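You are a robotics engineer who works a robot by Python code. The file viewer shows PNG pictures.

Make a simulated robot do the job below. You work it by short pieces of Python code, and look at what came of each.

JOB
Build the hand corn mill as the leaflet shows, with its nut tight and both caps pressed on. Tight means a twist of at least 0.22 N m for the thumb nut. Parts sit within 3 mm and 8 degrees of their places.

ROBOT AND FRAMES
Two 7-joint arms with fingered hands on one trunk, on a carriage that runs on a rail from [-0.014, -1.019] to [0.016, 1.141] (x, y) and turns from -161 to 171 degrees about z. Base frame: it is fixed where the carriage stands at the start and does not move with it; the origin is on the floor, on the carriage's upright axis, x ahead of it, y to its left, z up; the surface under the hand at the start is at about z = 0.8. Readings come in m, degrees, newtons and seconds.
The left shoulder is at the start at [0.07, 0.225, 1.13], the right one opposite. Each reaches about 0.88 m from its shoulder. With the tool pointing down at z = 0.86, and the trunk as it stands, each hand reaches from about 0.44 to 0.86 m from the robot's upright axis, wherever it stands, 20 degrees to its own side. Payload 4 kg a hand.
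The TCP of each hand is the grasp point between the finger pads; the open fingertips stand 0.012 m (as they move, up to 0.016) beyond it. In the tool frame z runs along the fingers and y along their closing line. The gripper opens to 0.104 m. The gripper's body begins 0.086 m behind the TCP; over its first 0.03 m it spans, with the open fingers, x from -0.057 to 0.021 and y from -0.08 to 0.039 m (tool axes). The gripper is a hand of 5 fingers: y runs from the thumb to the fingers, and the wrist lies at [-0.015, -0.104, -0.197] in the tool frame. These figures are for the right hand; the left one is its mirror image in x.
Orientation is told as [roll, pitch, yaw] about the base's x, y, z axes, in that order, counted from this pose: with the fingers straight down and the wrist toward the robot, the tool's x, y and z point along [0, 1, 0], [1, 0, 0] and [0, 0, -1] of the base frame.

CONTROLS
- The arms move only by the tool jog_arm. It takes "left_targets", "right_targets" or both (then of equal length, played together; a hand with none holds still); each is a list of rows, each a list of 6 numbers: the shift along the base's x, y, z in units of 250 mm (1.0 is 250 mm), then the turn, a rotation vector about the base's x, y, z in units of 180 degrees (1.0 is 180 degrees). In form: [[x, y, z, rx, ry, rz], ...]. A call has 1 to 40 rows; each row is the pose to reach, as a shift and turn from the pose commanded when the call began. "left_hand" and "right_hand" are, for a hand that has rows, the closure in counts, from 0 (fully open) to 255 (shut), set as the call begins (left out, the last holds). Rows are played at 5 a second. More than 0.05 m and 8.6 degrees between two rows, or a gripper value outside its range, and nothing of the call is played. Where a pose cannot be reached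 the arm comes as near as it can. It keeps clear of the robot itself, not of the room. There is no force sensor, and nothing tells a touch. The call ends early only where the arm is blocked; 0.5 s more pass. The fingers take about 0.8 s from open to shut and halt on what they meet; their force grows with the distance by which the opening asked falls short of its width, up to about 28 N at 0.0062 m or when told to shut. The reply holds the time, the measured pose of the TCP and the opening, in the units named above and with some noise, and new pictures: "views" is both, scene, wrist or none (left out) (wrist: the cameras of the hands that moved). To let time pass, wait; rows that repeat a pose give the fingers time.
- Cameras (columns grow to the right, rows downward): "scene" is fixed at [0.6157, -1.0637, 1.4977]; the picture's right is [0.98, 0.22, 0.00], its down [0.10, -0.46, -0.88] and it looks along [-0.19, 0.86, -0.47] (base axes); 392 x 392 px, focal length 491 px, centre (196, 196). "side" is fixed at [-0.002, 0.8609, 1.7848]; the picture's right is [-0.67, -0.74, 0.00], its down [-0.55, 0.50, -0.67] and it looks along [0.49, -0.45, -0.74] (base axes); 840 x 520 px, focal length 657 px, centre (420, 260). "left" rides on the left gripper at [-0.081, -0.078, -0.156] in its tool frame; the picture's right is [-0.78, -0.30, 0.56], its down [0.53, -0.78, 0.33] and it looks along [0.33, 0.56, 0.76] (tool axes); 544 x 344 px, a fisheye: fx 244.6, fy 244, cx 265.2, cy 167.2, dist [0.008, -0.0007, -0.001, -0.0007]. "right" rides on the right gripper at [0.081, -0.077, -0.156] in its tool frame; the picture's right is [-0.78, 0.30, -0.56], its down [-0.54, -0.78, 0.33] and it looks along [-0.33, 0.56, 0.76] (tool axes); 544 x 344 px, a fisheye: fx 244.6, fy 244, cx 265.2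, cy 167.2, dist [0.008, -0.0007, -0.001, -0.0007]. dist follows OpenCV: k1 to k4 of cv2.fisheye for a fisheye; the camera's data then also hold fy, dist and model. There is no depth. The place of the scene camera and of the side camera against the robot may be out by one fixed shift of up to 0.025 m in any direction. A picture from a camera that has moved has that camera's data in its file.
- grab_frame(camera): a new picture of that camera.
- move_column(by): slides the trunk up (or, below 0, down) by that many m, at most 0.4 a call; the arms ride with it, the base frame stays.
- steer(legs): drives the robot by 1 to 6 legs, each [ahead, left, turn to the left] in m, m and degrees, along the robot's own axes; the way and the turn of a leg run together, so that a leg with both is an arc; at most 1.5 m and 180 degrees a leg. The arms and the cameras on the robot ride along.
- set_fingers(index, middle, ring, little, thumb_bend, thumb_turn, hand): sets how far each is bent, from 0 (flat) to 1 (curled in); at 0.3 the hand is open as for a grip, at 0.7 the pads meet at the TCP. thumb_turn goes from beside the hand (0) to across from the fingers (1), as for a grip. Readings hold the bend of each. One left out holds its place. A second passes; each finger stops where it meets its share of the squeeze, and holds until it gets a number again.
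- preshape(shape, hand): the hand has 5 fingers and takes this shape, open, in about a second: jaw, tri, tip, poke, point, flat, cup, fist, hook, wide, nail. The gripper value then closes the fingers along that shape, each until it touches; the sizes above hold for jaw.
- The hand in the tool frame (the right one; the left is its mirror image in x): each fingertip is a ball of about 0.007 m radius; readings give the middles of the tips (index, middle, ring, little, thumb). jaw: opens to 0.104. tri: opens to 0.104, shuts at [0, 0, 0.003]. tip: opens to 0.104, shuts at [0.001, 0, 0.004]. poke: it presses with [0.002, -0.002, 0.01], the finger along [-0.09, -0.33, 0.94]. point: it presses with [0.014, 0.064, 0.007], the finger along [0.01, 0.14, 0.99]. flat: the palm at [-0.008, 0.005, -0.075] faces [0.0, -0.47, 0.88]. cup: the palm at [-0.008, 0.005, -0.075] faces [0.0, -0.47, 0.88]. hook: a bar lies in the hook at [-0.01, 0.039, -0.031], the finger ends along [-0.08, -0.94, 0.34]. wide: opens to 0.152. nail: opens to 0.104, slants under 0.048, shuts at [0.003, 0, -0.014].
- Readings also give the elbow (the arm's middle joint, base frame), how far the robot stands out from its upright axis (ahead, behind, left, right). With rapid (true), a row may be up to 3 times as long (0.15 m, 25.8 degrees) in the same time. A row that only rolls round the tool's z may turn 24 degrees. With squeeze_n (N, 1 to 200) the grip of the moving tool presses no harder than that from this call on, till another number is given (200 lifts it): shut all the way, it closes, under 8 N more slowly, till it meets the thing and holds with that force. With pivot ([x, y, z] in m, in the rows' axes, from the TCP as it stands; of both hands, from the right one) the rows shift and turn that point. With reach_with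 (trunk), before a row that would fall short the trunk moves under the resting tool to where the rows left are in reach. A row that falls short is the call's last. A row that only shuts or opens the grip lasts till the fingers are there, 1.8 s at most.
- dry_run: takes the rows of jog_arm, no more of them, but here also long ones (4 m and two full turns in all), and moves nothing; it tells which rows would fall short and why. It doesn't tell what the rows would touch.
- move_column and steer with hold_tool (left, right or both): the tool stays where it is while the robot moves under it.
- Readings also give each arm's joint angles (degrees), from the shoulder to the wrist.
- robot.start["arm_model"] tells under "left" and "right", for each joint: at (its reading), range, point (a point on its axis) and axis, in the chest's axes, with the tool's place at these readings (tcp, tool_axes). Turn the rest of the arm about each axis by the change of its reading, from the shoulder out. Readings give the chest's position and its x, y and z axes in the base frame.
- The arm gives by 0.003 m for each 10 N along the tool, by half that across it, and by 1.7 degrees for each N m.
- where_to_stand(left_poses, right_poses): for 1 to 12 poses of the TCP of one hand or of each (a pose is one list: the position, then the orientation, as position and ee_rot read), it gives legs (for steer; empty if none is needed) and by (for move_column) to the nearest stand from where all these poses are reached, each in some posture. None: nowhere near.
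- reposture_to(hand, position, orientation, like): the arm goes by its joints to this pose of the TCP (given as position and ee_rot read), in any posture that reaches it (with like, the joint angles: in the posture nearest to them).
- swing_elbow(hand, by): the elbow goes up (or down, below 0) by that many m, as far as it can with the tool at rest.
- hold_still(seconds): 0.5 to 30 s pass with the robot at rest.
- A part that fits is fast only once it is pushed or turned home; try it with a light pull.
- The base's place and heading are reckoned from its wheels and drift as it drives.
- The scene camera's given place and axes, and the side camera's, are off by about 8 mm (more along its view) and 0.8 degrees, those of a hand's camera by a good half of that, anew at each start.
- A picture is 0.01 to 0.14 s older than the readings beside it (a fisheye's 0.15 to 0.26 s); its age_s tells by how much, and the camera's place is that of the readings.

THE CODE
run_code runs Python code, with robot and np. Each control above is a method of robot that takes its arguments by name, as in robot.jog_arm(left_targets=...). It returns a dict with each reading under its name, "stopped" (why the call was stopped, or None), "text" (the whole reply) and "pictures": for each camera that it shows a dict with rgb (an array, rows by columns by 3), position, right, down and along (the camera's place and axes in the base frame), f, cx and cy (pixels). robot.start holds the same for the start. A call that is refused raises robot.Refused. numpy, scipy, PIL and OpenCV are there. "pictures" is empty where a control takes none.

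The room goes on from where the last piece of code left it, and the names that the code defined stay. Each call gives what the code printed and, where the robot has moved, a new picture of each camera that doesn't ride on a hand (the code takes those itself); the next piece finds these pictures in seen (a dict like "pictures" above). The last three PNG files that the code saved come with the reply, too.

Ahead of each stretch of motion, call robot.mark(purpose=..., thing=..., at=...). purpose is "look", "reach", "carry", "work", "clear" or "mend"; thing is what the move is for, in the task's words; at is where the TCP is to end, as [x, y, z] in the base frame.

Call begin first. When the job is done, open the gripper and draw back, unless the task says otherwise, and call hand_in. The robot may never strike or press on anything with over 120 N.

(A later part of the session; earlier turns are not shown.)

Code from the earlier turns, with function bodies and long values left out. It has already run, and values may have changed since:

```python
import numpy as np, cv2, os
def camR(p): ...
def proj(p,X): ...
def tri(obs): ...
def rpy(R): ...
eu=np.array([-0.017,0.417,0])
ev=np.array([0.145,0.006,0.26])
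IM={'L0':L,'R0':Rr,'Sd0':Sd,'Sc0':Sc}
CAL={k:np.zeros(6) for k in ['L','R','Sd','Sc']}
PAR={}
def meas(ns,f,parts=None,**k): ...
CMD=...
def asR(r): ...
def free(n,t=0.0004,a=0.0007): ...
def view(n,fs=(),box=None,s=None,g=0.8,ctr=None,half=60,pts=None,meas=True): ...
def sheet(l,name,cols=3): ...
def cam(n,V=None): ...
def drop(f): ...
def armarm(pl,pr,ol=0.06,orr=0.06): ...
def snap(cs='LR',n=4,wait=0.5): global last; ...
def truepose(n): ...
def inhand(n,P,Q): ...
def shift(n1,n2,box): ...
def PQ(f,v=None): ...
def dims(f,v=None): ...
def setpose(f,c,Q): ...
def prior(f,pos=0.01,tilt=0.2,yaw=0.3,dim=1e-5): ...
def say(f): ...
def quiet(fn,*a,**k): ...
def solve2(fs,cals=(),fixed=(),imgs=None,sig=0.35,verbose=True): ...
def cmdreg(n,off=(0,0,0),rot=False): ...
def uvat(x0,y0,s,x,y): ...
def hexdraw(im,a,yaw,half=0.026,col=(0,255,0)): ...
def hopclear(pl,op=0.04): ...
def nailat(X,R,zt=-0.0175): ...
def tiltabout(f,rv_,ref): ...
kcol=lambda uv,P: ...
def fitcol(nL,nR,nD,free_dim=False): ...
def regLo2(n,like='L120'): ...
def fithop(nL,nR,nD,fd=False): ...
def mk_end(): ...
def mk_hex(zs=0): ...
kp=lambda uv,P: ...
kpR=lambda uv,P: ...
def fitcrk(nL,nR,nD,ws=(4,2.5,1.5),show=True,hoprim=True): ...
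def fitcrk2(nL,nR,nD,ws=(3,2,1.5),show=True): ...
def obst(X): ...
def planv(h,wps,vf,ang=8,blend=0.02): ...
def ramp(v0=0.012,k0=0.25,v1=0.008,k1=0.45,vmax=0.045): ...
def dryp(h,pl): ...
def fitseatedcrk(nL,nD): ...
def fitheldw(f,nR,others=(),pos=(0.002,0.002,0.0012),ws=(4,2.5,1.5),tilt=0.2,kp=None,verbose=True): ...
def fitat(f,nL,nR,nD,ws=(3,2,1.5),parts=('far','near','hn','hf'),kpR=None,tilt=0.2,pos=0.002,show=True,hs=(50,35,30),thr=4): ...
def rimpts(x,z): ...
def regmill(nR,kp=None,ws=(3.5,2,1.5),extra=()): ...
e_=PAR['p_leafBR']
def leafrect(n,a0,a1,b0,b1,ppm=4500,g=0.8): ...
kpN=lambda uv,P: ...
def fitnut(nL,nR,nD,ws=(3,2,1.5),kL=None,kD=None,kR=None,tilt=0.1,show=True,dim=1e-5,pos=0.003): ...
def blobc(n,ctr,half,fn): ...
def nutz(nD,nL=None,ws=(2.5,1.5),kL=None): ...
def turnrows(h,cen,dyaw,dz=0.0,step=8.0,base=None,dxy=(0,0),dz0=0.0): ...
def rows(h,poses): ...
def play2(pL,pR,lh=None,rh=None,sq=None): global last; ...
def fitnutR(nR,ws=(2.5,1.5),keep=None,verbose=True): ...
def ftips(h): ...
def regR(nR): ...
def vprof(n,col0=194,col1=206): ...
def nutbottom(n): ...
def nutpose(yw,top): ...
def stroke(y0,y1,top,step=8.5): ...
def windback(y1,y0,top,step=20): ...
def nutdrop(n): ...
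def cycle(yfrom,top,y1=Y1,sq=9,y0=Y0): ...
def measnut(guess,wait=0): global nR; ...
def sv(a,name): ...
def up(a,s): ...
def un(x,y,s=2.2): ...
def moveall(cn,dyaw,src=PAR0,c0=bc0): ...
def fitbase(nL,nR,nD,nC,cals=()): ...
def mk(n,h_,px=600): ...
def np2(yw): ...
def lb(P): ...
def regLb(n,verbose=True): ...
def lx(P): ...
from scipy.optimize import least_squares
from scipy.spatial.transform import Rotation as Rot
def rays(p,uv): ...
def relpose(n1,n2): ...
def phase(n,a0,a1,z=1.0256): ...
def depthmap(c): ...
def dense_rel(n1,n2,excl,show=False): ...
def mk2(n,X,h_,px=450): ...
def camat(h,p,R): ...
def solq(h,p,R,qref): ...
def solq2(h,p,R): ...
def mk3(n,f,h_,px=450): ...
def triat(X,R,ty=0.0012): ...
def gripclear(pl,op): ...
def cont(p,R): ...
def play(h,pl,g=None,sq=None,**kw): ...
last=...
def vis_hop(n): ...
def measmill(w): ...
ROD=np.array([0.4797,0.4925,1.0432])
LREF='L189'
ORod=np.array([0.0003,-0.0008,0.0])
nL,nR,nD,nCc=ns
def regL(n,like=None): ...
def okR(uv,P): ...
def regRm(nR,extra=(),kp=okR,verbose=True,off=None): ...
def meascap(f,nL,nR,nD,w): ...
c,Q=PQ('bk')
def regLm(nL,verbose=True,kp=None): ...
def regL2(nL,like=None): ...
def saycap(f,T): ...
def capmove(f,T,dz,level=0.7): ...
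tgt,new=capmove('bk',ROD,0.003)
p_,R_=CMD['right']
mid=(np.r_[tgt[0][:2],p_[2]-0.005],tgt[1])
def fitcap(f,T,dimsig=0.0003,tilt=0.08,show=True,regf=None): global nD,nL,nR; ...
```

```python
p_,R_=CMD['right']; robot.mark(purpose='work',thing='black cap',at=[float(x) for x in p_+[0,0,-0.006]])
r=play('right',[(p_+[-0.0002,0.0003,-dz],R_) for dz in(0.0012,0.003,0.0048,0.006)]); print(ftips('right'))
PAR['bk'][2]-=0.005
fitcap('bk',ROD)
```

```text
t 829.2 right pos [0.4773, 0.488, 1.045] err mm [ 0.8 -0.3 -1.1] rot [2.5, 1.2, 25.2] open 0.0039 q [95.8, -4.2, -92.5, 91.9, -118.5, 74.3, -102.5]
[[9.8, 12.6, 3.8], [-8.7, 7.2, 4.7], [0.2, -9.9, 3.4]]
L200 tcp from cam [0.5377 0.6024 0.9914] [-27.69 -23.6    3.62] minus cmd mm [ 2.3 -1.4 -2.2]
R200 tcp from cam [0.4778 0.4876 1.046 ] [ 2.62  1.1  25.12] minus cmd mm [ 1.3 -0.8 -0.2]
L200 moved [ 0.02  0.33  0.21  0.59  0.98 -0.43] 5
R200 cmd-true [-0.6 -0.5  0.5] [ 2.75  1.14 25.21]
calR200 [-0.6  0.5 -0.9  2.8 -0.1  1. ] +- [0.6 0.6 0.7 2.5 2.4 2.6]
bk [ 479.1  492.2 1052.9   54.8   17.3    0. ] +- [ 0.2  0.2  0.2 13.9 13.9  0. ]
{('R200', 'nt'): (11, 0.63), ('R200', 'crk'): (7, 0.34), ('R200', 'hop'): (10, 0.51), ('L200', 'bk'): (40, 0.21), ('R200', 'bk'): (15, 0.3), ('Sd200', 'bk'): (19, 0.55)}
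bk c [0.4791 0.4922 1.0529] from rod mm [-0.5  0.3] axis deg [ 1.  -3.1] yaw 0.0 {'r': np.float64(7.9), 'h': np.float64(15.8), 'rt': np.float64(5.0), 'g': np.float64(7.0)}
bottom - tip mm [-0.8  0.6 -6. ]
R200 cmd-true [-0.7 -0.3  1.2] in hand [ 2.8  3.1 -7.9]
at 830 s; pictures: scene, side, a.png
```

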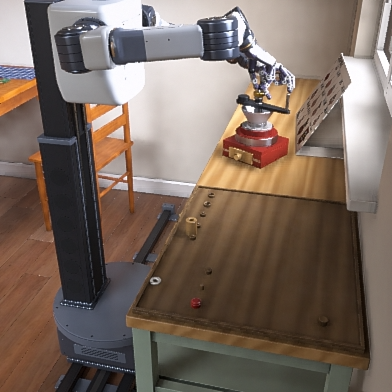

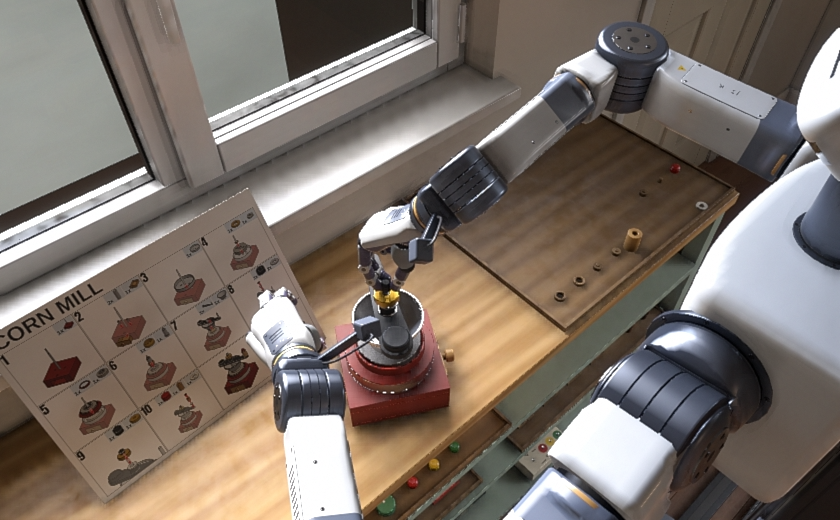

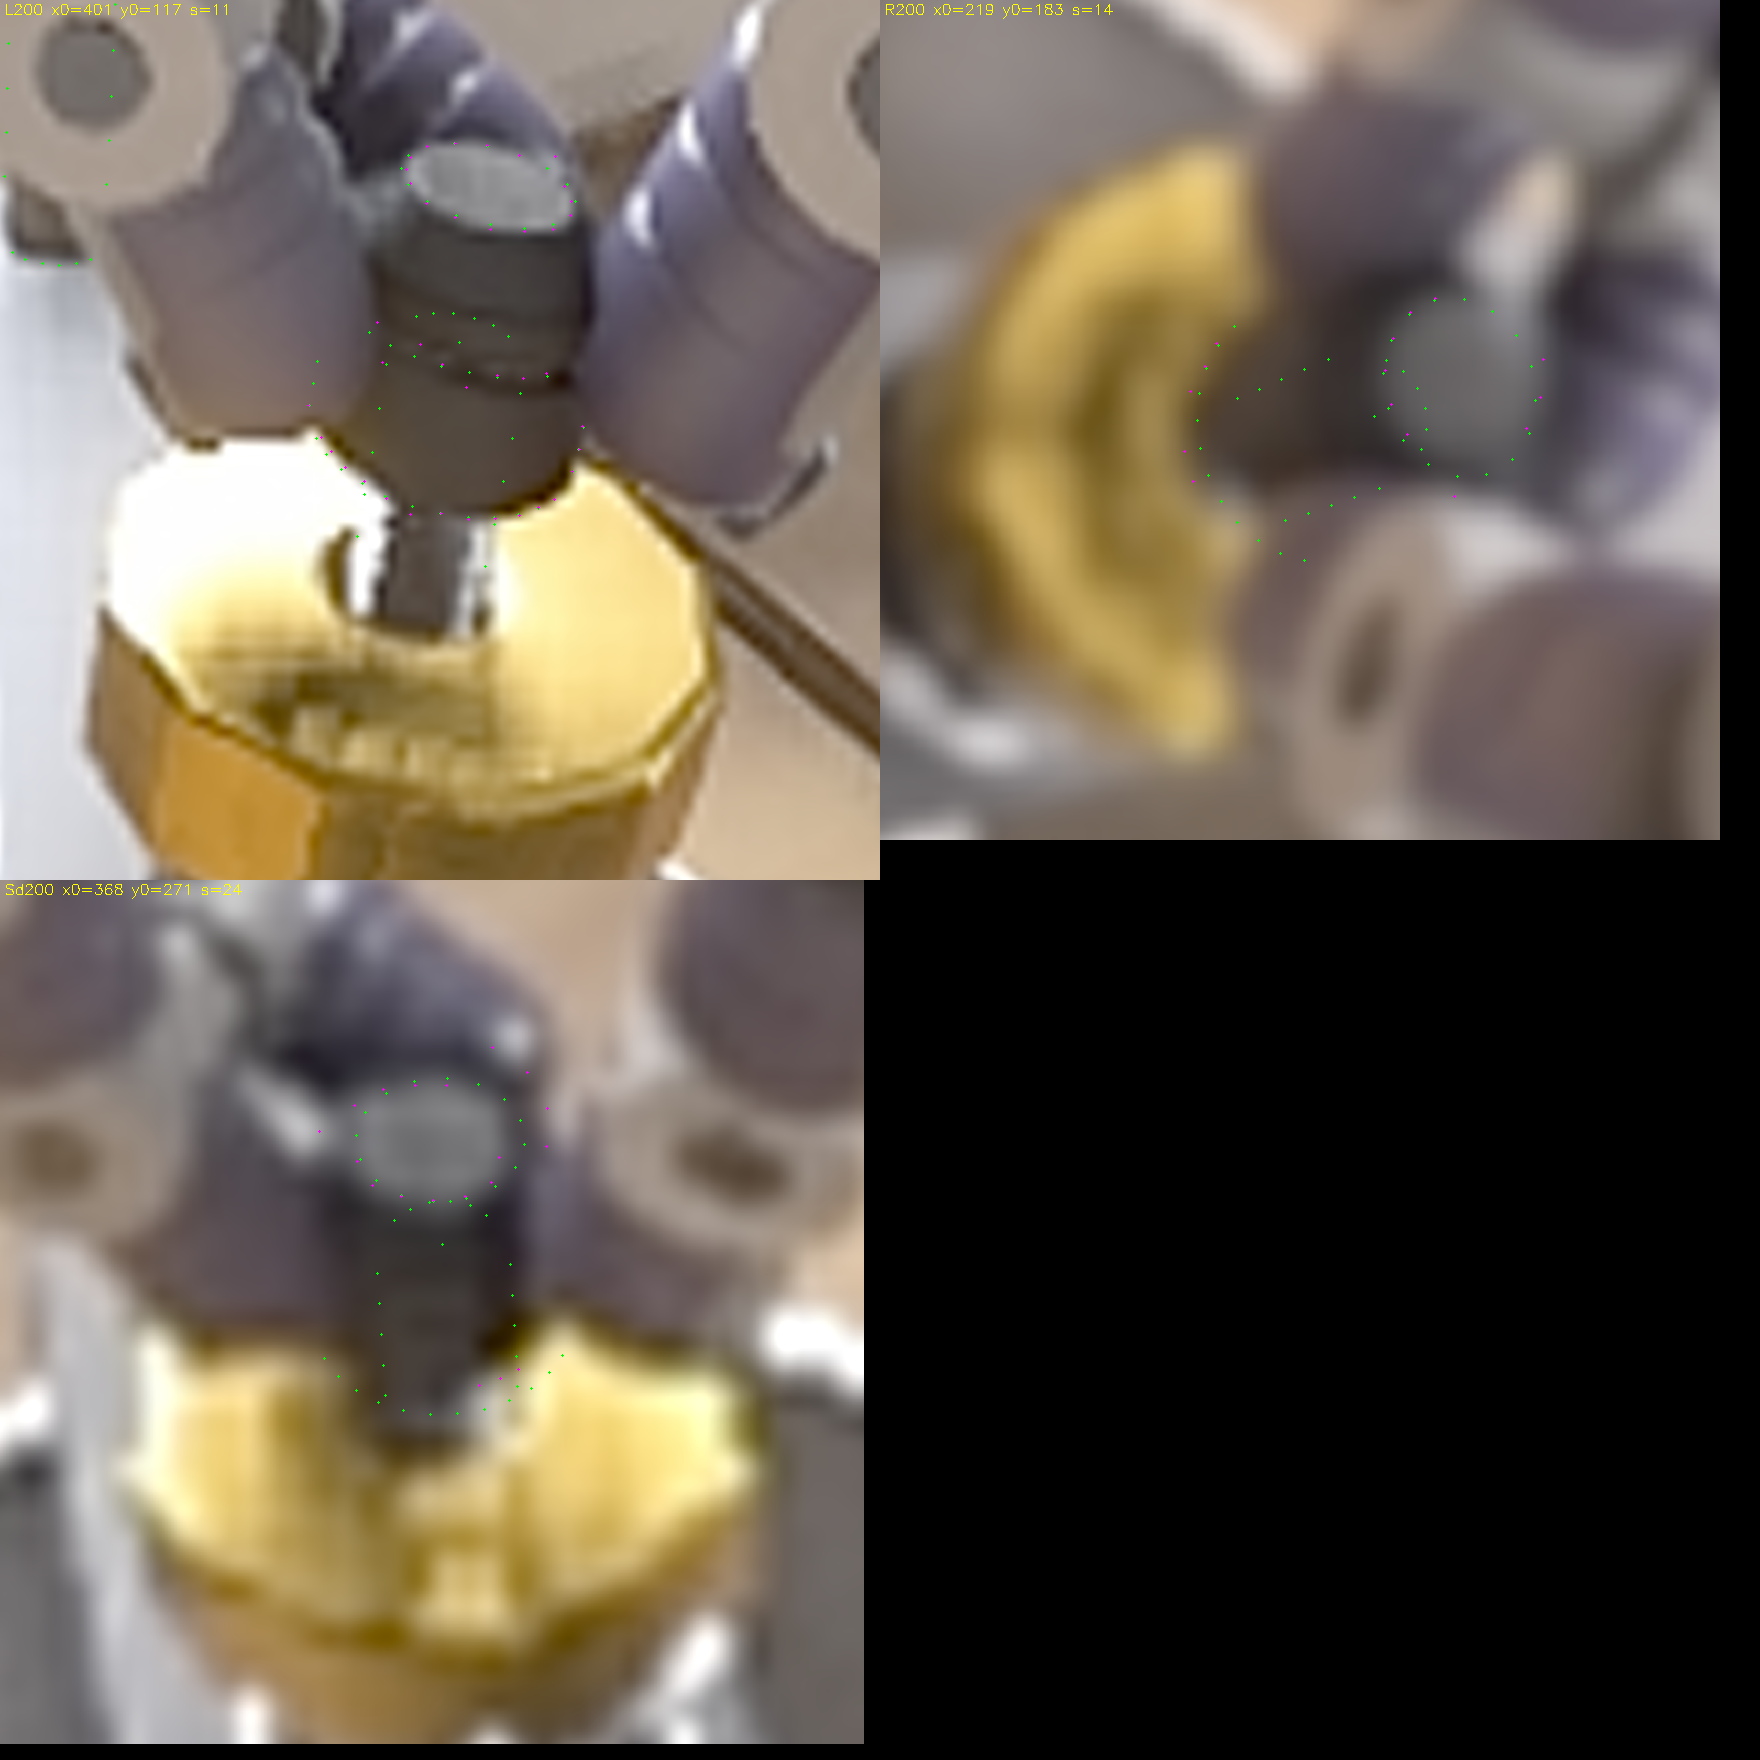

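```python
p_,R_=CMD['right']; robot.mark(purpose='work',thing='black cap',at=[float(x) for x in p_+[0,0,-0.0055]])
r=play('right',[(p_+[0.0003,0.0,-dz],R_) for dz in(0.001,0.0025,0.004,0.0055)],g=255,sq=15); print(ftips('right'))
PAR['bk'][2]-=0.0025; PAR['bk'][3:5]=0
fitcap('bk',ROD,tilt=0.04)
```

```text
t 830.9 right pos [0.4776, 0.4879, 1.0423] err mm [ 0.8 -0.4  1.7] rot [2.8, 1.2, 25.1] open 0.0036 q [93.2, -4.2, -92.2, 92.0, -121.1, 74.8, -102.5]
[[11.2, 12.9, 4.3], [-9.0, 4.6, 3.5], [-0.3, -8.2, 3.0]]
L201 tcp from cam [0.5374 0.6022 0.9916] [-27.7  -23.62   3.62] minus cmd mm [ 2.  -1.6 -2.1]
R201 tcp from cam [0.4761 0.4882 1.0421] [ 2.79  1.11 25.07] minus cmd mm [-0.7 -0.2  1.4]
L201 moved [-0.3   0.08  0.24  0.05  0.21 -0.02] 5
R201 cmd-true [-0.3 -1.5 -2.5] [ 2.87  1.13 25.05]
calR201 [ 1.6  2.   0.5 -1.1  2.   0.5] +- [0.6 0.6 0.6 2.5 2.6 2.5]
bk [ 480.6  492.5 1049.7    2.4   18.4    0. ] +- [ 0.2  0.2  0.2 12.7 15.4  0. ]
{('R201', 'nt'): (12, 0.46), ('R201', 'crk'): (7, 0.45), ('R201', 'hop'): (10, 0.38), ('L201', 'bk'): (37, 0.13), ('R201', 'bk'): (11, 0.26), ('Sd201', 'bk'): (24, 0.55)}
bk c [0.4806 0.4925 1.0497] from rod mm [1.  0.5] axis deg [ 1.1 -0.1] yaw 0.0 {'r': np.float64(7.9), 'h': np.float64(16.0), 'rt': np.float64(4.9), 'g': np.float64(6.6)}
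bottom - tip mm [ 0.6 -0.  -9.5]
R201 cmd-true [-0.6 -1.7 -1.7] in hand [ 1.1  3.7 -7.4]
at 831 s; pictures: scene, side, a.png
```

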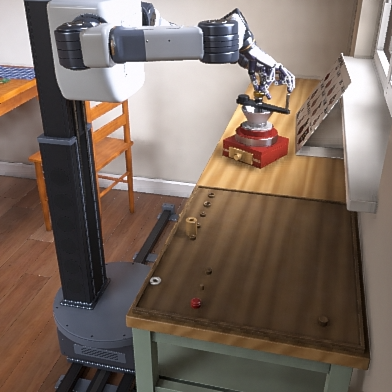

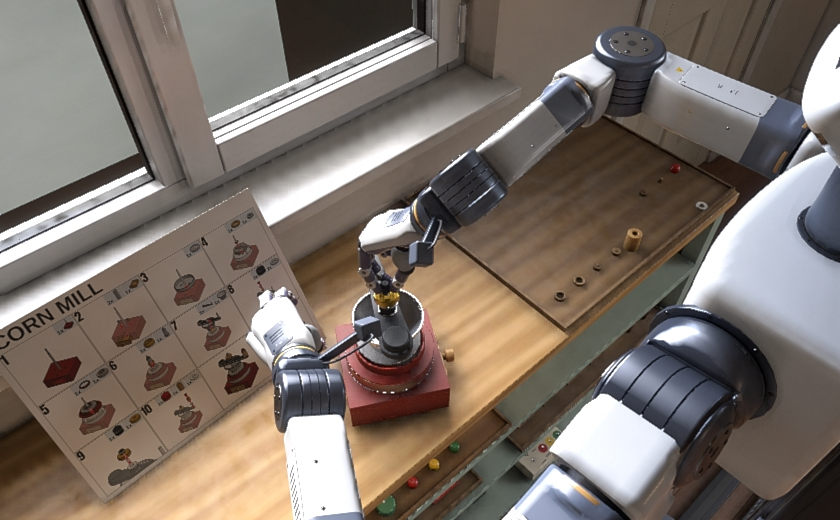

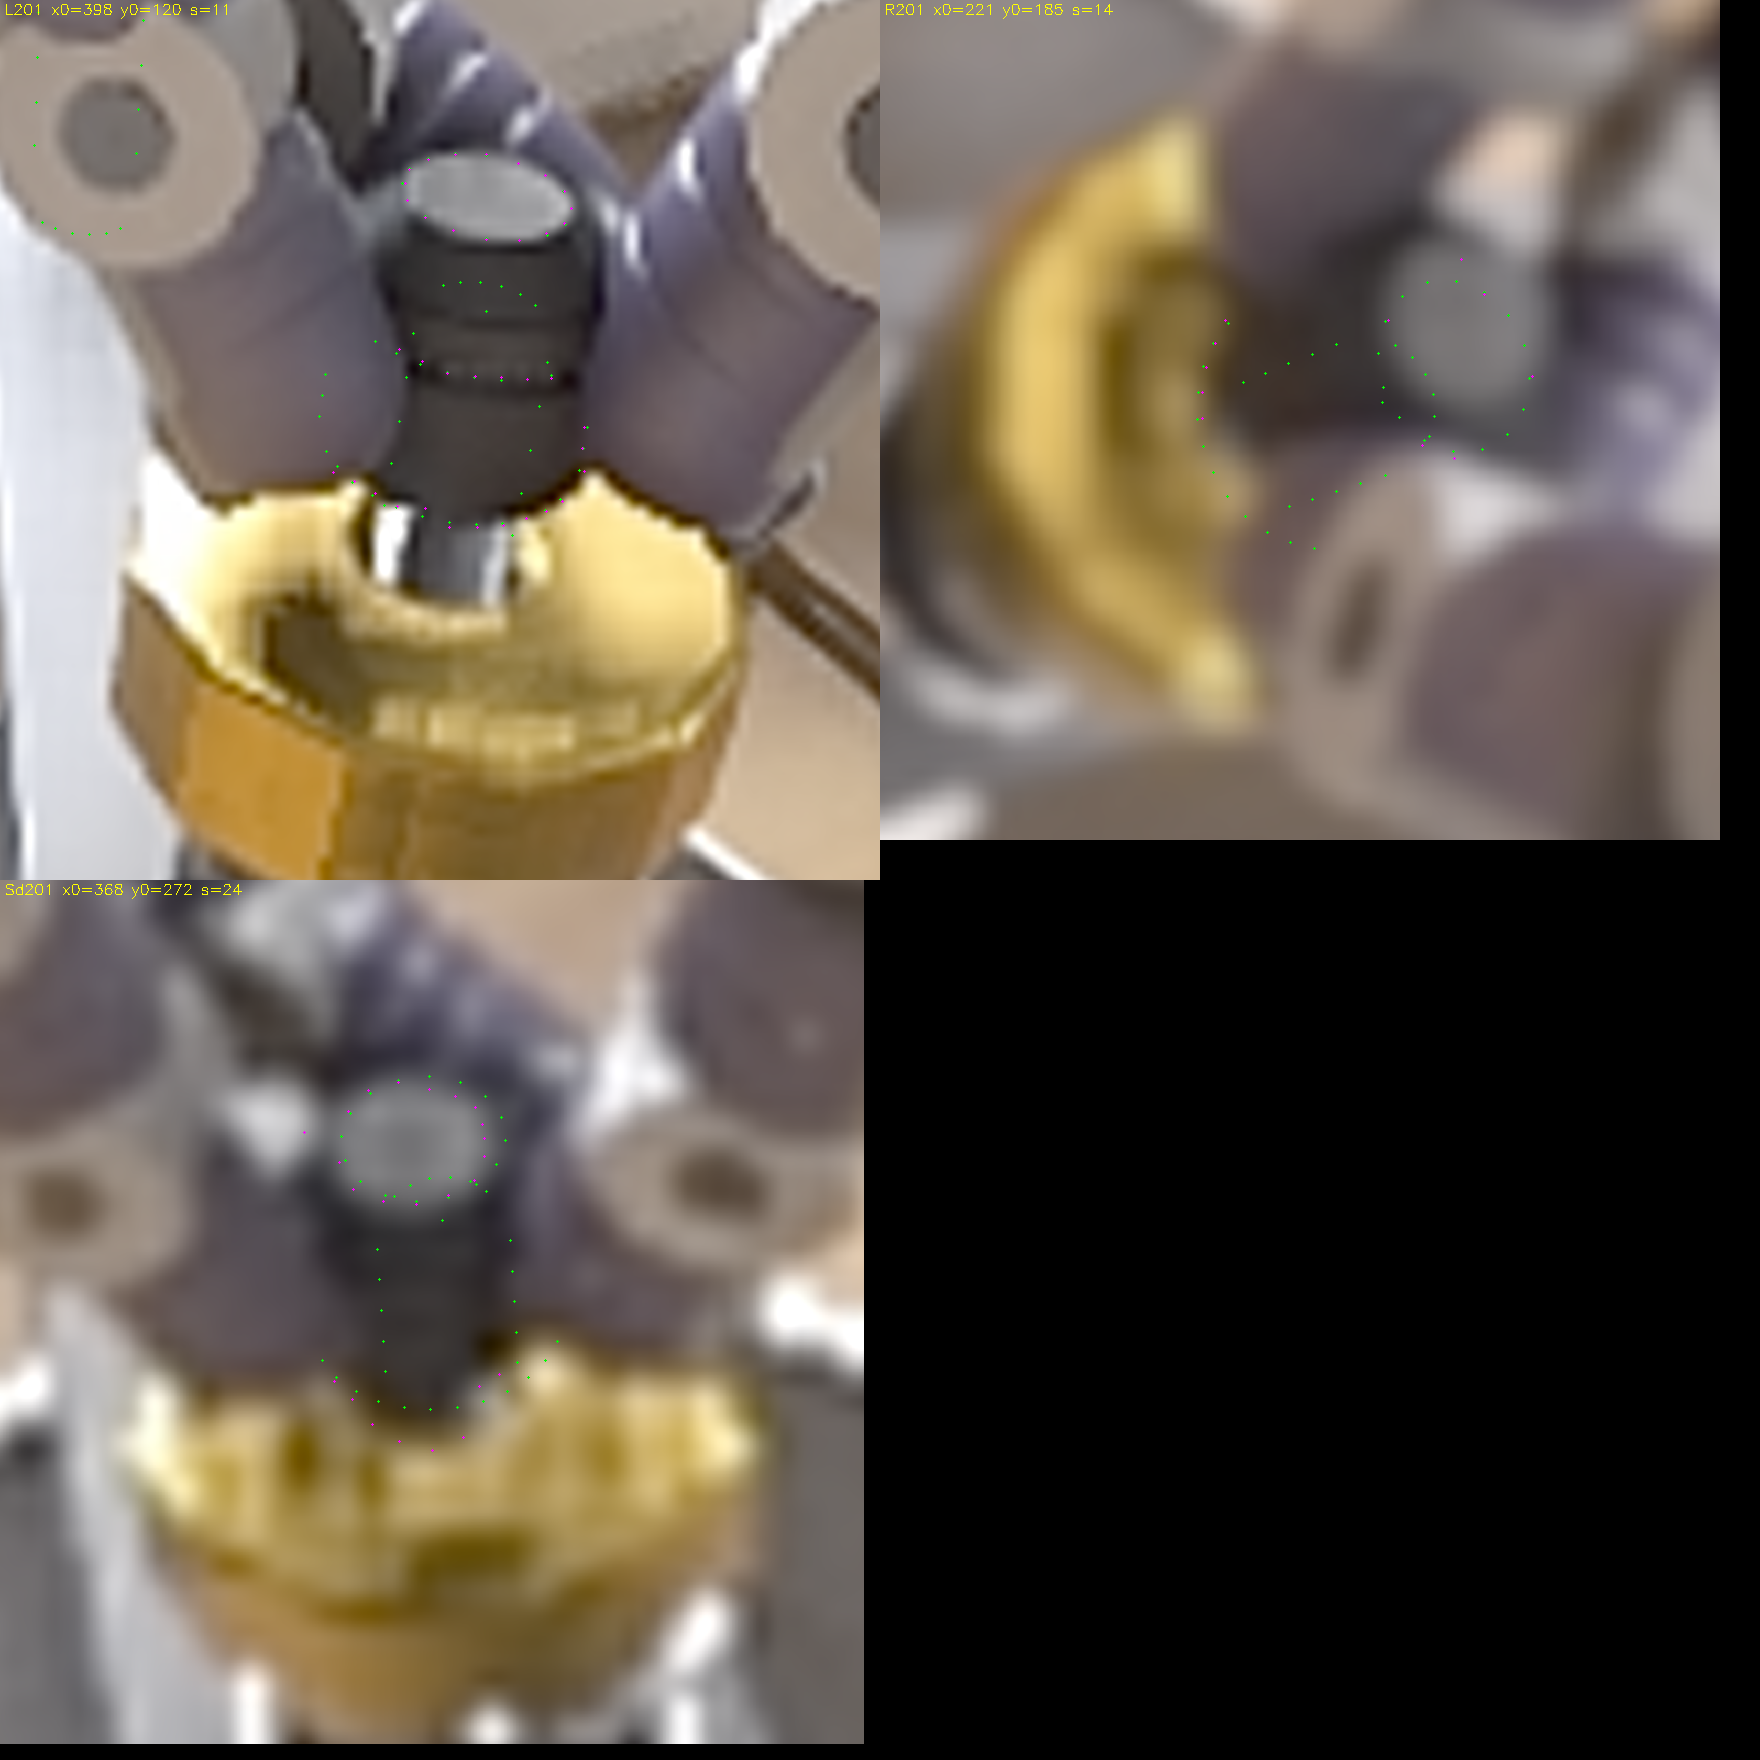

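```python
p_,R_=CMD['right']; robot.mark(purpose='work',thing='black cap',at=[float(x) for x in p_+[0,0,-0.004]])
r=play('right',[(p_+[0,0.0,-dz],R_) for dz in(0.0012,0.0027,0.004)]); print(ftips('right'),last['chest position'])
nP=snap('LR',n=6,wait=0.5); regL2(nP[0]); regRm(nP[1])
print('cap shift px',shift('L201',nP[0],(432,131,453,143)),'nut',shift('L201',nP[0],(408,180,466,200)),'index',shift('L201',nP[0],(398,122,420,145)),'thumb',shift('L201',nP[0],(464,122,478,150)))
sheet([view(n,[],box=(398,120,478,200),s=11,g=0.6) for n in('L201',nP[0])],'a.png',2)
```

```text
t 832.2 right pos [0.4768, 0.4884, 1.0413] err mm [-0.   0.1  4.7] rot [2.7, 1.0, 25.1] open 0.0035 q [93.1, -4.3, -92.4, 91.9, -121.3, 74.6, -102.4]
[[10.9, 11.3, 3.5], [-9.0, 4.6, 3.5], [-1.5, -7.9, 2.0]] [0.0035, 0.2814, 1.2363]
L202 tcp from cam [0.5354 0.602  0.9941] [-27.71 -23.59   3.64] minus cmd mm [ 0.  -1.8  0.5]
R202 tcp from cam [0.4776 0.4879 1.0402] [ 2.84  0.9  25.21] minus cmd mm [ 0.8 -0.4  3.5]
L202 moved [-0.75 -0.33  0.33 -0.14 -0.53  0.75] 5
R202 cmd-true [-0.3 -1.6 -4.3] [ 2.92  0.97 25.2 ]
cap shift px (array([-0.92,  0.36]), 0.904) nut (array([-0.87, -0.06]), 0.972) index (array([-0.34,  2.23]), 0.986) thumb (array([-1.44,  1.64]), 0.972)
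at 833 s; pictures: scene, side, a.png
```

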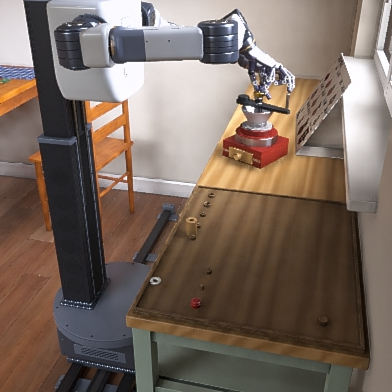

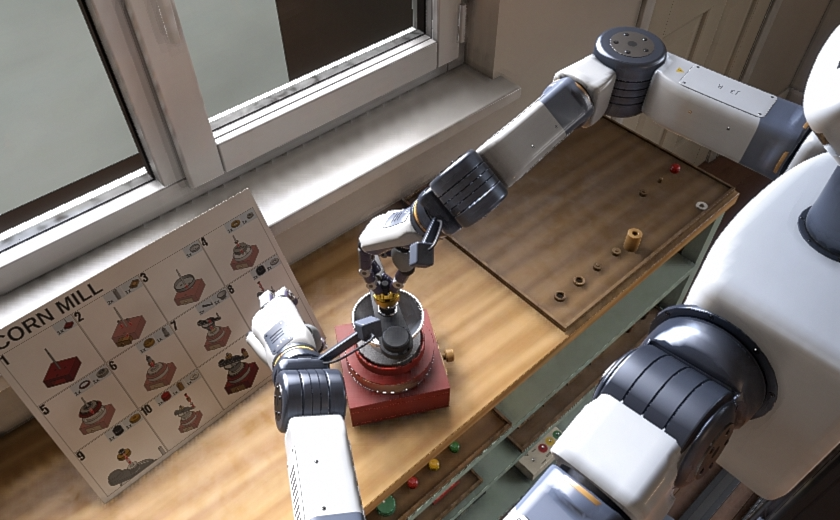

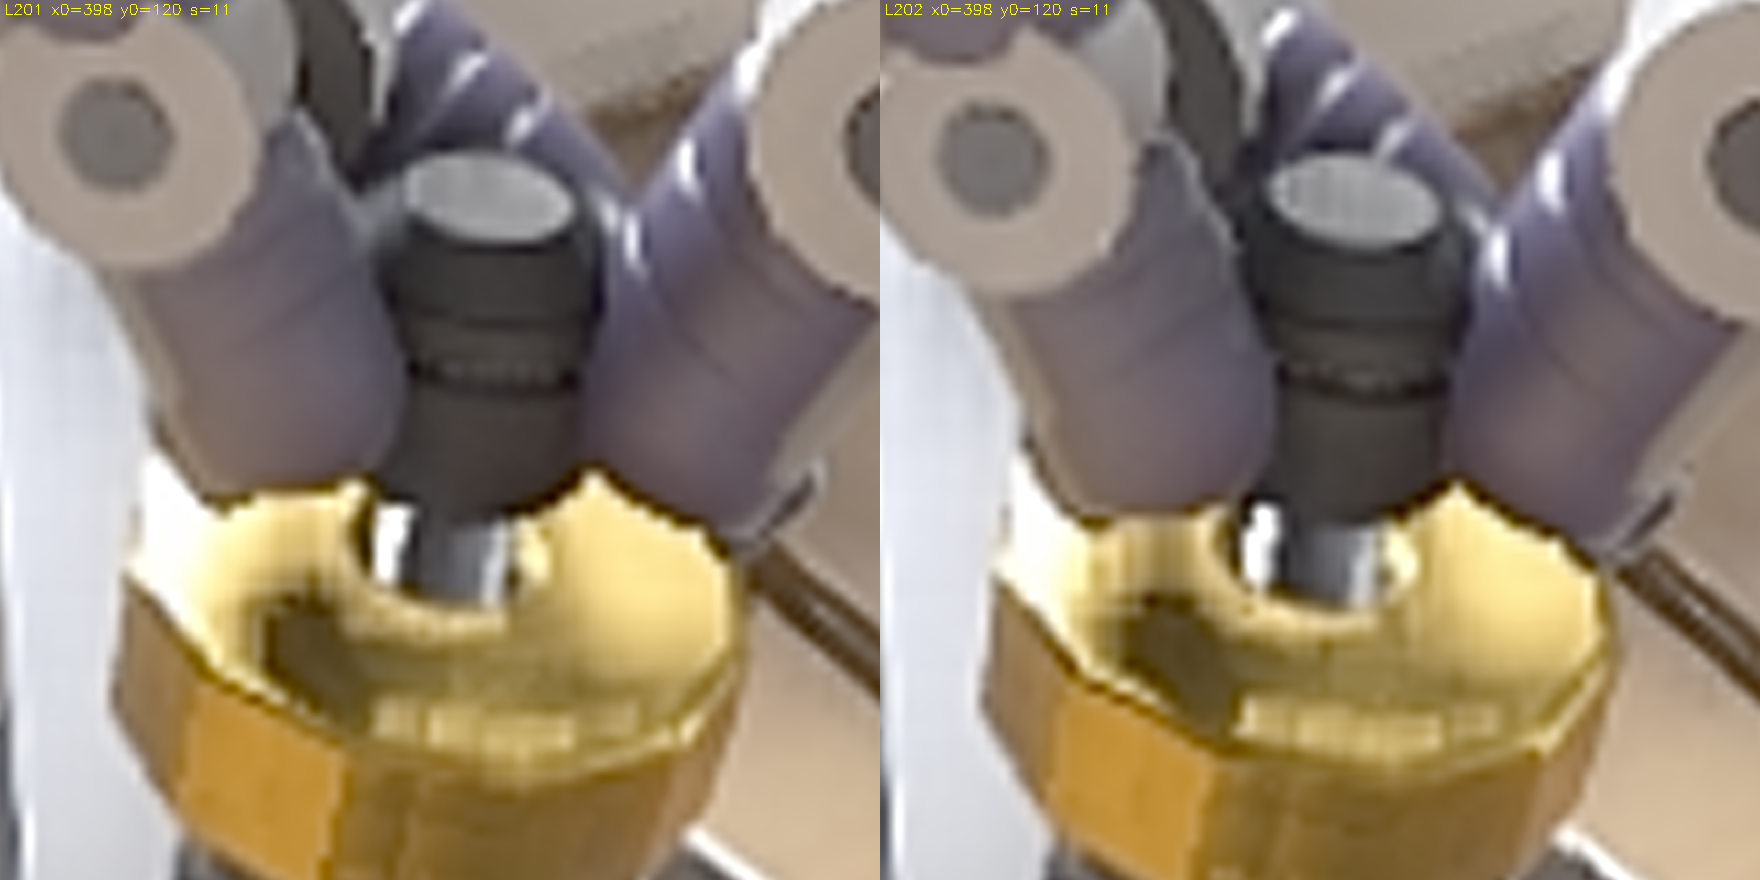

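```python
p_,R_=CMD['right']; robot.mark(purpose='work',thing='black cap',at=[float(x) for x in p_+[0,0,0.0085]])
r=play('right',[(p_+[0,0.0,dz],R_) for dz in(0.002,0.004,0.0055,0.007,0.0085)],g=255,sq=2.5); print(ftips('right'),last['chest position'])
nP2=snap('LR',n=6,wait=0.5); regL2(nP2[0]); regRm(nP2[1])
print('cap shift px',shift(nP[0],nP2[0],(432,131,453,143)),'nut',shift(nP[0],nP2[0],(408,180,466,200)))
sheet([view(n,[],box=(398,120,478,200),s=11,g=0.6) for n in(nP[0],nP2[0])],'a.png',2)
```

```text
t 834.1 right pos [0.4772, 0.4888, 1.046] err mm [0.4 0.5 0.9] rot [2.7, 1.1, 25.2] open 0.0032 q [93.6, -4.3, -92.0, 91.9, -120.5, 75.0, -102.8]
[[9.6, 13.7, 5.1], [-8.2, 7.7, 4.2], [-0.9, -10.5, 2.9]] [0.0044, 0.282, 1.2363]
L203 tcp from cam [0.5371 0.6015 0.9921] [-27.66 -23.54   3.63] minus cmd mm [ 1.7 -2.3 -1.6]
R203 tcp from cam [0.4772 0.4882 1.045 ] [ 2.65  1.14 25.13] minus cmd mm [ 0.3 -0.2 -0.1]
L203 moved [ 0.04  0.24  0.37  0.82  1.15 -0.16] 5
R203 cmd-true [-0.1 -1.5 -0.8] [ 2.76  1.17 25.27]
cap shift px None nut (array([1.41, 0.34]), 0.848)
at 835 s; pictures: scene, side, a.png
```

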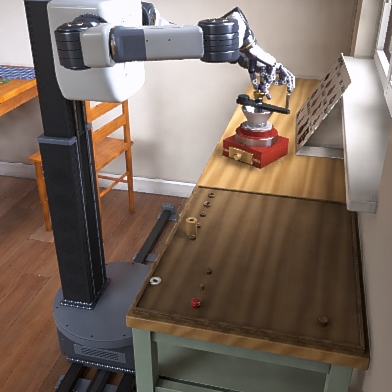

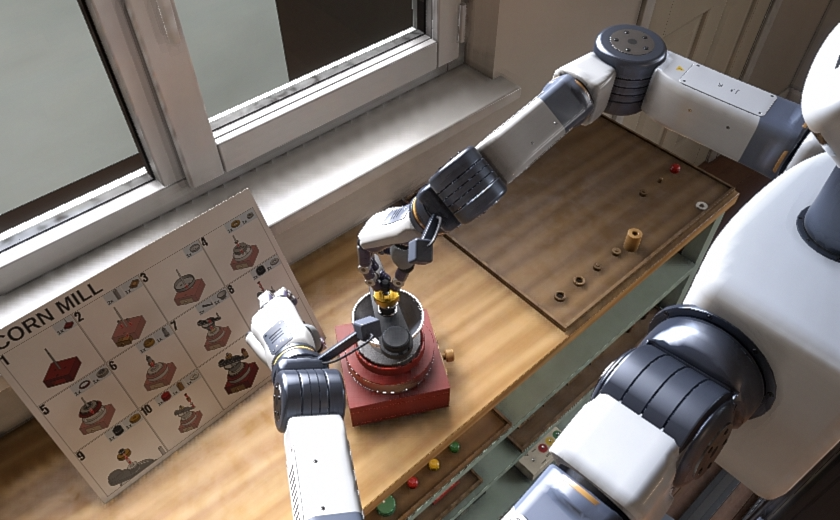

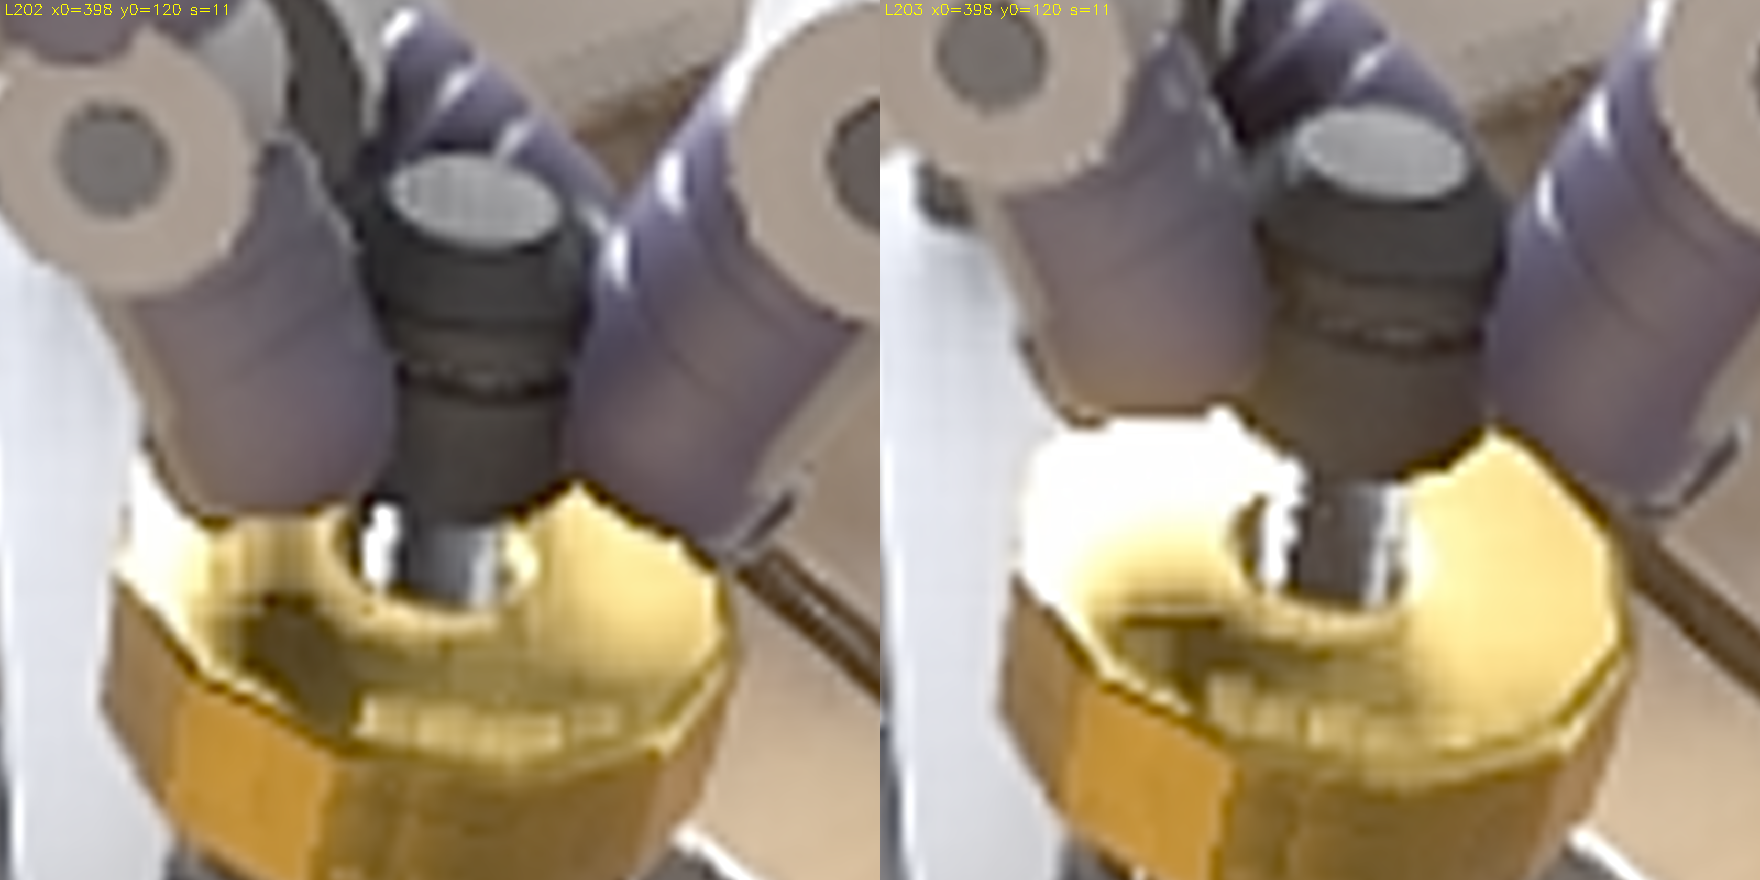

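```python
PK=np.array([0.002,-0.002,0.01]); FD=np.array([-0.09,-0.33,0.94]); FD/=np.linalg.norm(FD)
def pokeR(yw,frac=0.8):
    R=asR([0,0,yw]); d=R@FD; ax=np.cross(d,[0,0,-1.]); an=np.arcsin(np.linalg.norm(ax))
    return Rot.from_rotvec(ax/np.linalg.norm(ax)*an*frac).as_matrix()@R
RP=pokeR(25); print(rpy(RP))
ball=PK-0.007*FD   # middle of the pressing tip
def pokeat(X,R,off=ORod): return np.array(X)+[0,0,0.007]-R@ball+off
CT=np.array([0.4799,0.4925,1.0497])
hvP=pokeat(CT+[0,0,0.024],RP); p_,R_=CMD['right']; print(hvP,p_)
pl=planv('right',[(p_+[0,0,0.014],R_),(hvP,RP)],ramp(0.002,0.7,0.006,0.5,0.012),ang=6,blend=0.008)
pl=[(p_,R_)]+pl
for p,R in pl: print(np.round(p,4),np.round(rpy(R),1))
print(armarm([CMD['left']]*len(pl),pl,0.036,0.06))
ok=dryp('right',pl+[(hvP-[0,0,0.04],RP)])
```

```text
[  4.3137 -15.4186  24.4158]
[0.4803 0.4886 1.0837] [0.4768 0.4883 1.0451]
[0.4768 0.4883 1.0451] [ 2.5  1.2 25. ]
[0.4768 0.4883 1.0478] [ 2.5  1.2 25. ]
[0.4768 0.4883 1.0524] [ 2.5  1.2 25. ]
[0.4771 0.4884 1.0612] [ 2.7 -0.2 25. ]
[0.4783 0.4884 1.0691] [ 3.2 -5.5 24.8]
[0.4794 0.4885 1.077 ] [  3.8 -10.9  24.6]
[0.4803 0.4886 1.0837] [  4.3 -15.4  24.4]
(np.float64(0.057), 0)
8 rows: every row is in reach
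right
at 835 s; pictures: scene, side
```

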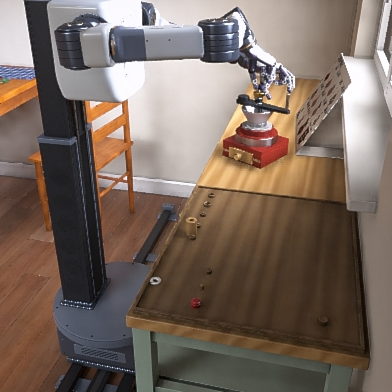

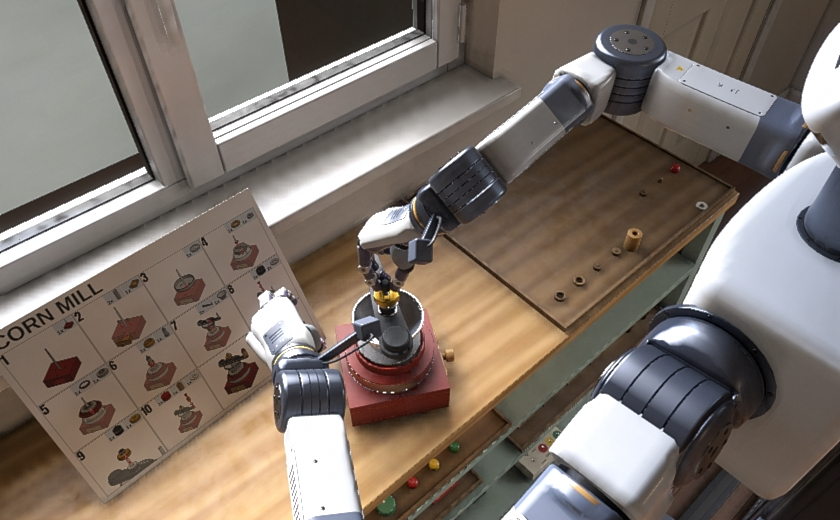

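```python
robot.mark(purpose='reach',thing='black cap',at=[float(x) for x in pokeat(CT,RP)])
r=play('right',pl,g=180,sq=200)
last=robot.preshape(shape='poke',hand='right'); print(last['stopped'],np.round(np.array(last['right_fingertips'])*1000,1).tolist(),last['right_bend'])
nL,nR,nD,nCc=snap('LRDC',n=6,wait=0.5); regL2(nL); cmdreg(nR,ORod)
ORp=ORod
tipw=CMD['right'][0]-ORod+CMD['right'][1]@np.array(last['right_fingertips'][0]); print('tip ball',tipw)
sheet([view(nL,[],box=(370,40,500,200),s=6,g=0.6,pts=[tipw,CT]),view(nR,[],box=(180,140,330,290),s=6,g=0.6,pts=[tipw,CT])],'a.png',2)
```

```text
t 837.2 right pos [0.4825, 0.4894, 1.0827] err mm [ 2.2  0.8 -1. ] rot [4.6, -15.4, 24.4] open 0.0312 q [96.1, -0.8, -93.6, 103.3, -137.4, 75.0, -89.9]
None [[0.8, 5.1, 4.4], [-9.3, -3.5, -42.0], [-25.1, -5.7, -51.4], [-39.6, -8.0, -55.0], [10.0, 2.1, -38.2]] [0.67, 0.9, 0.92, 0.92, 1.0, 0.94]
L204 tcp from cam [0.5371 0.6014 0.992 ] [-27.66 -23.53   3.64] minus cmd mm [ 1.7 -2.3 -1.7]
R204 tcp from cam [0.4824 0.4883 1.0832] [  4.35 -15.28  24.52] minus cmd mm [ 2.  -0.3 -0.5]
L204 moved [ 0.04  0.23  0.11  0.64  0.7  -0.22] 5
tip ball [0.4797 0.4917 1.081 ]
at 839 s; pictures: scene, side, a.png
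```

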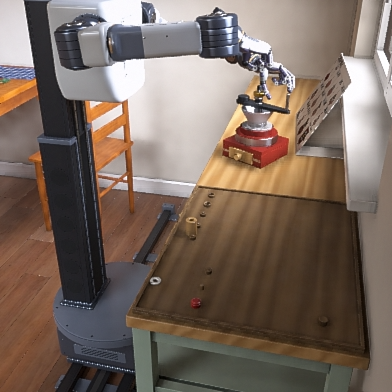

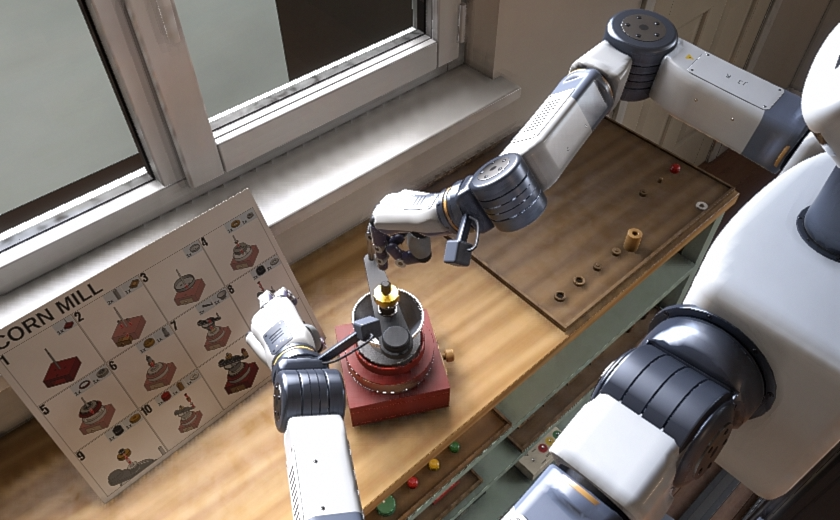

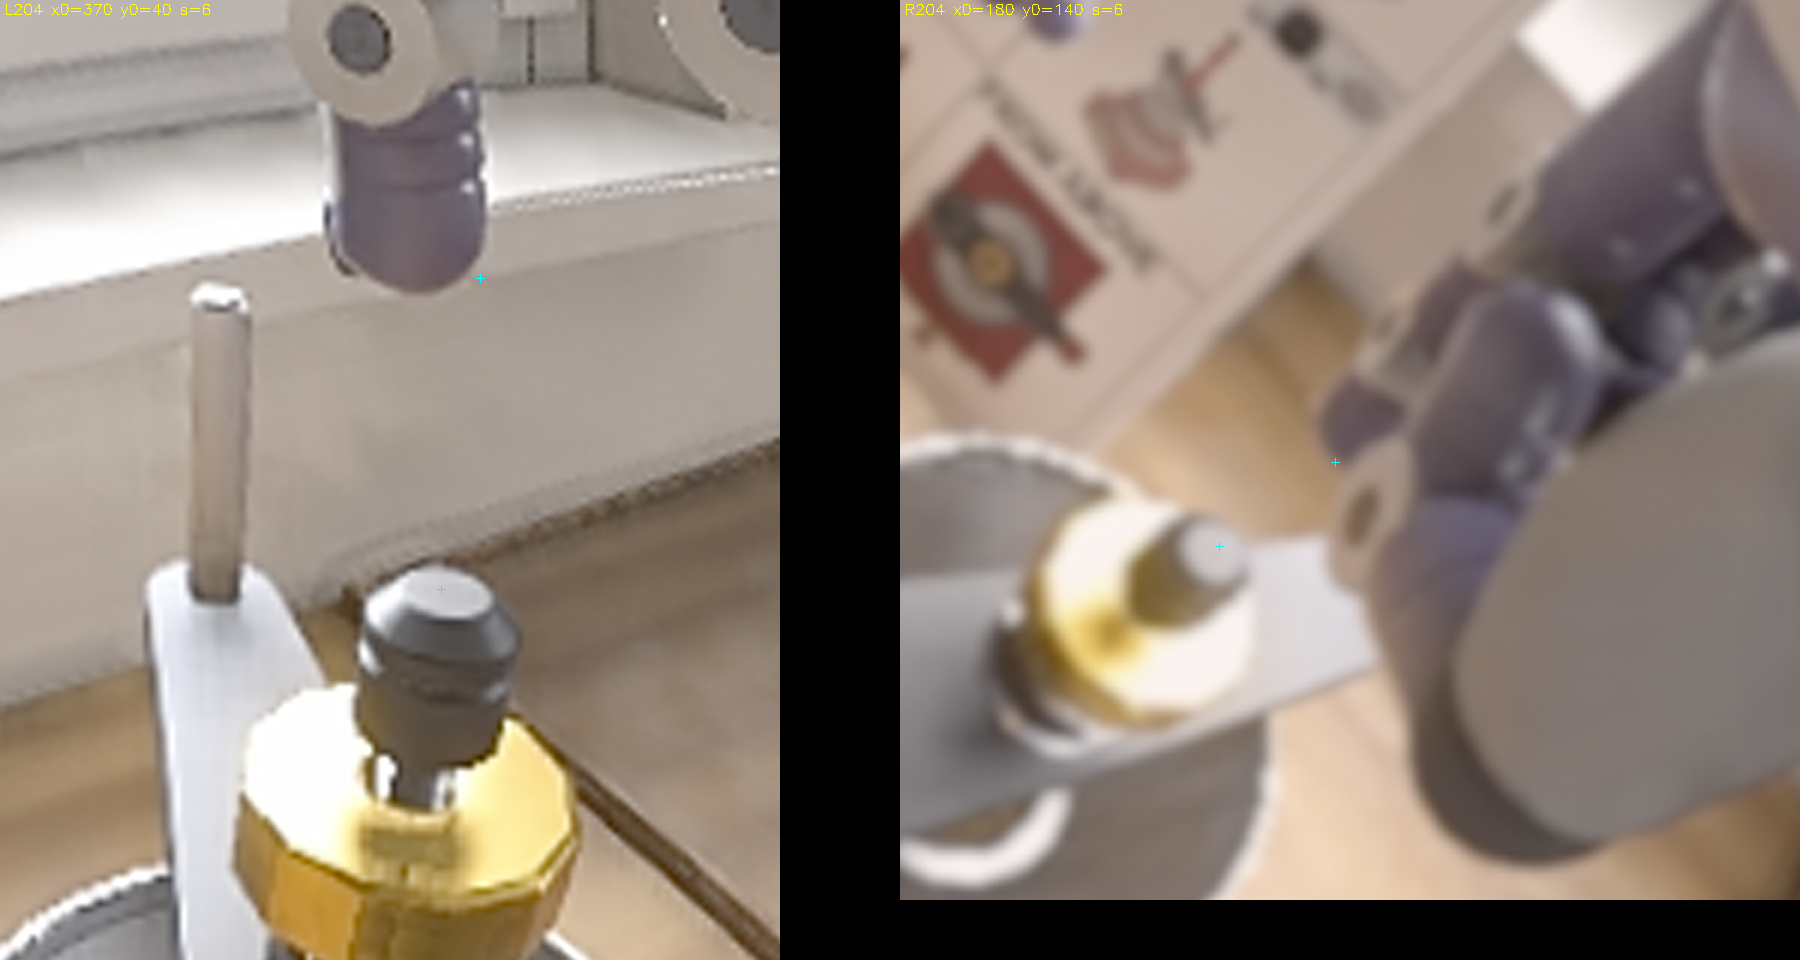

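```python
print(np.round(np.array(last['right_fingertips'])*1000,1).tolist(),last['right_bend'])
def okR2(uv,P): return uv[0]<238 and uv[1]>205
regRm(nR,kp=okR2)
PAR['bk'][:6]=np.r_[CT,0,0,0]; prior('bk',0.002,0.03,1e-5,0.0003)
for w in(2,1.5):
    drop('bk'); meas([nL],'bk',['ftop','near','sil'],w=w,thr=3); meas([nR,nD],'bk',['ftop'],w=1.5,thr=2); solve2(['bk'],[nR],fixed=['nt','crk','hop'],verbose=False,imgs=[nL,nR,nD])
saycap('bk',ROD); BK0=PAR['bk'].copy(); LB0=nL
X,e=tri([(cam(nL),(370+415/6-0.4,40+222/6-0.4)),(cam(nR),(180+462/6-0.4,140+422/6-0.4))]); print(X,e,'in tool',np.round(inhand(nR,X,np.eye(3))[0]*1000,1))
sheet([view(nL,['bk'],box=(400,40,480,200),s=6,g=0.6,pts=[X]),view(nR,['bk'],box=(200,180,290,270),s=9,g=0.6,pts=[X]),view(nD,['bk'],ctr=X,half=30,s=12,g=0.6,pts=[X])],'a.png',3)
```

```text
[[2.0, -0.1, 2.9], [-8.3, -3.3, -47.5], [-24.9, -6.8, -56.2], [-37.4, -8.6, -61.2], [6.0, -2.9, -40.7]] [0.71, 0.93, 0.95, 0.96, 1.0, 1.0]
R204 cmd-true [ 1.7 -1.7 -3.4] [  4.48 -15.25  24.61]
bk c [0.4793 0.4928 1.0498] from rod mm [-0.3  0.8] axis deg [1.4 1.8] yaw 0.0 {'r': np.float64(8.2), 'h': np.float64(15.8), 'rt': np.float64(4.9), 'g': np.float64(6.6)}
bottom - tip mm [-0.8 -0.2 -9.3]
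[0.4866 0.4937 1.0846] [np.float64(0.00011521183162062044), np.float64(0.00011521183162062247)] in tool [-0.3  7.6  4.2]
at 839 s; pictures: a.png
```

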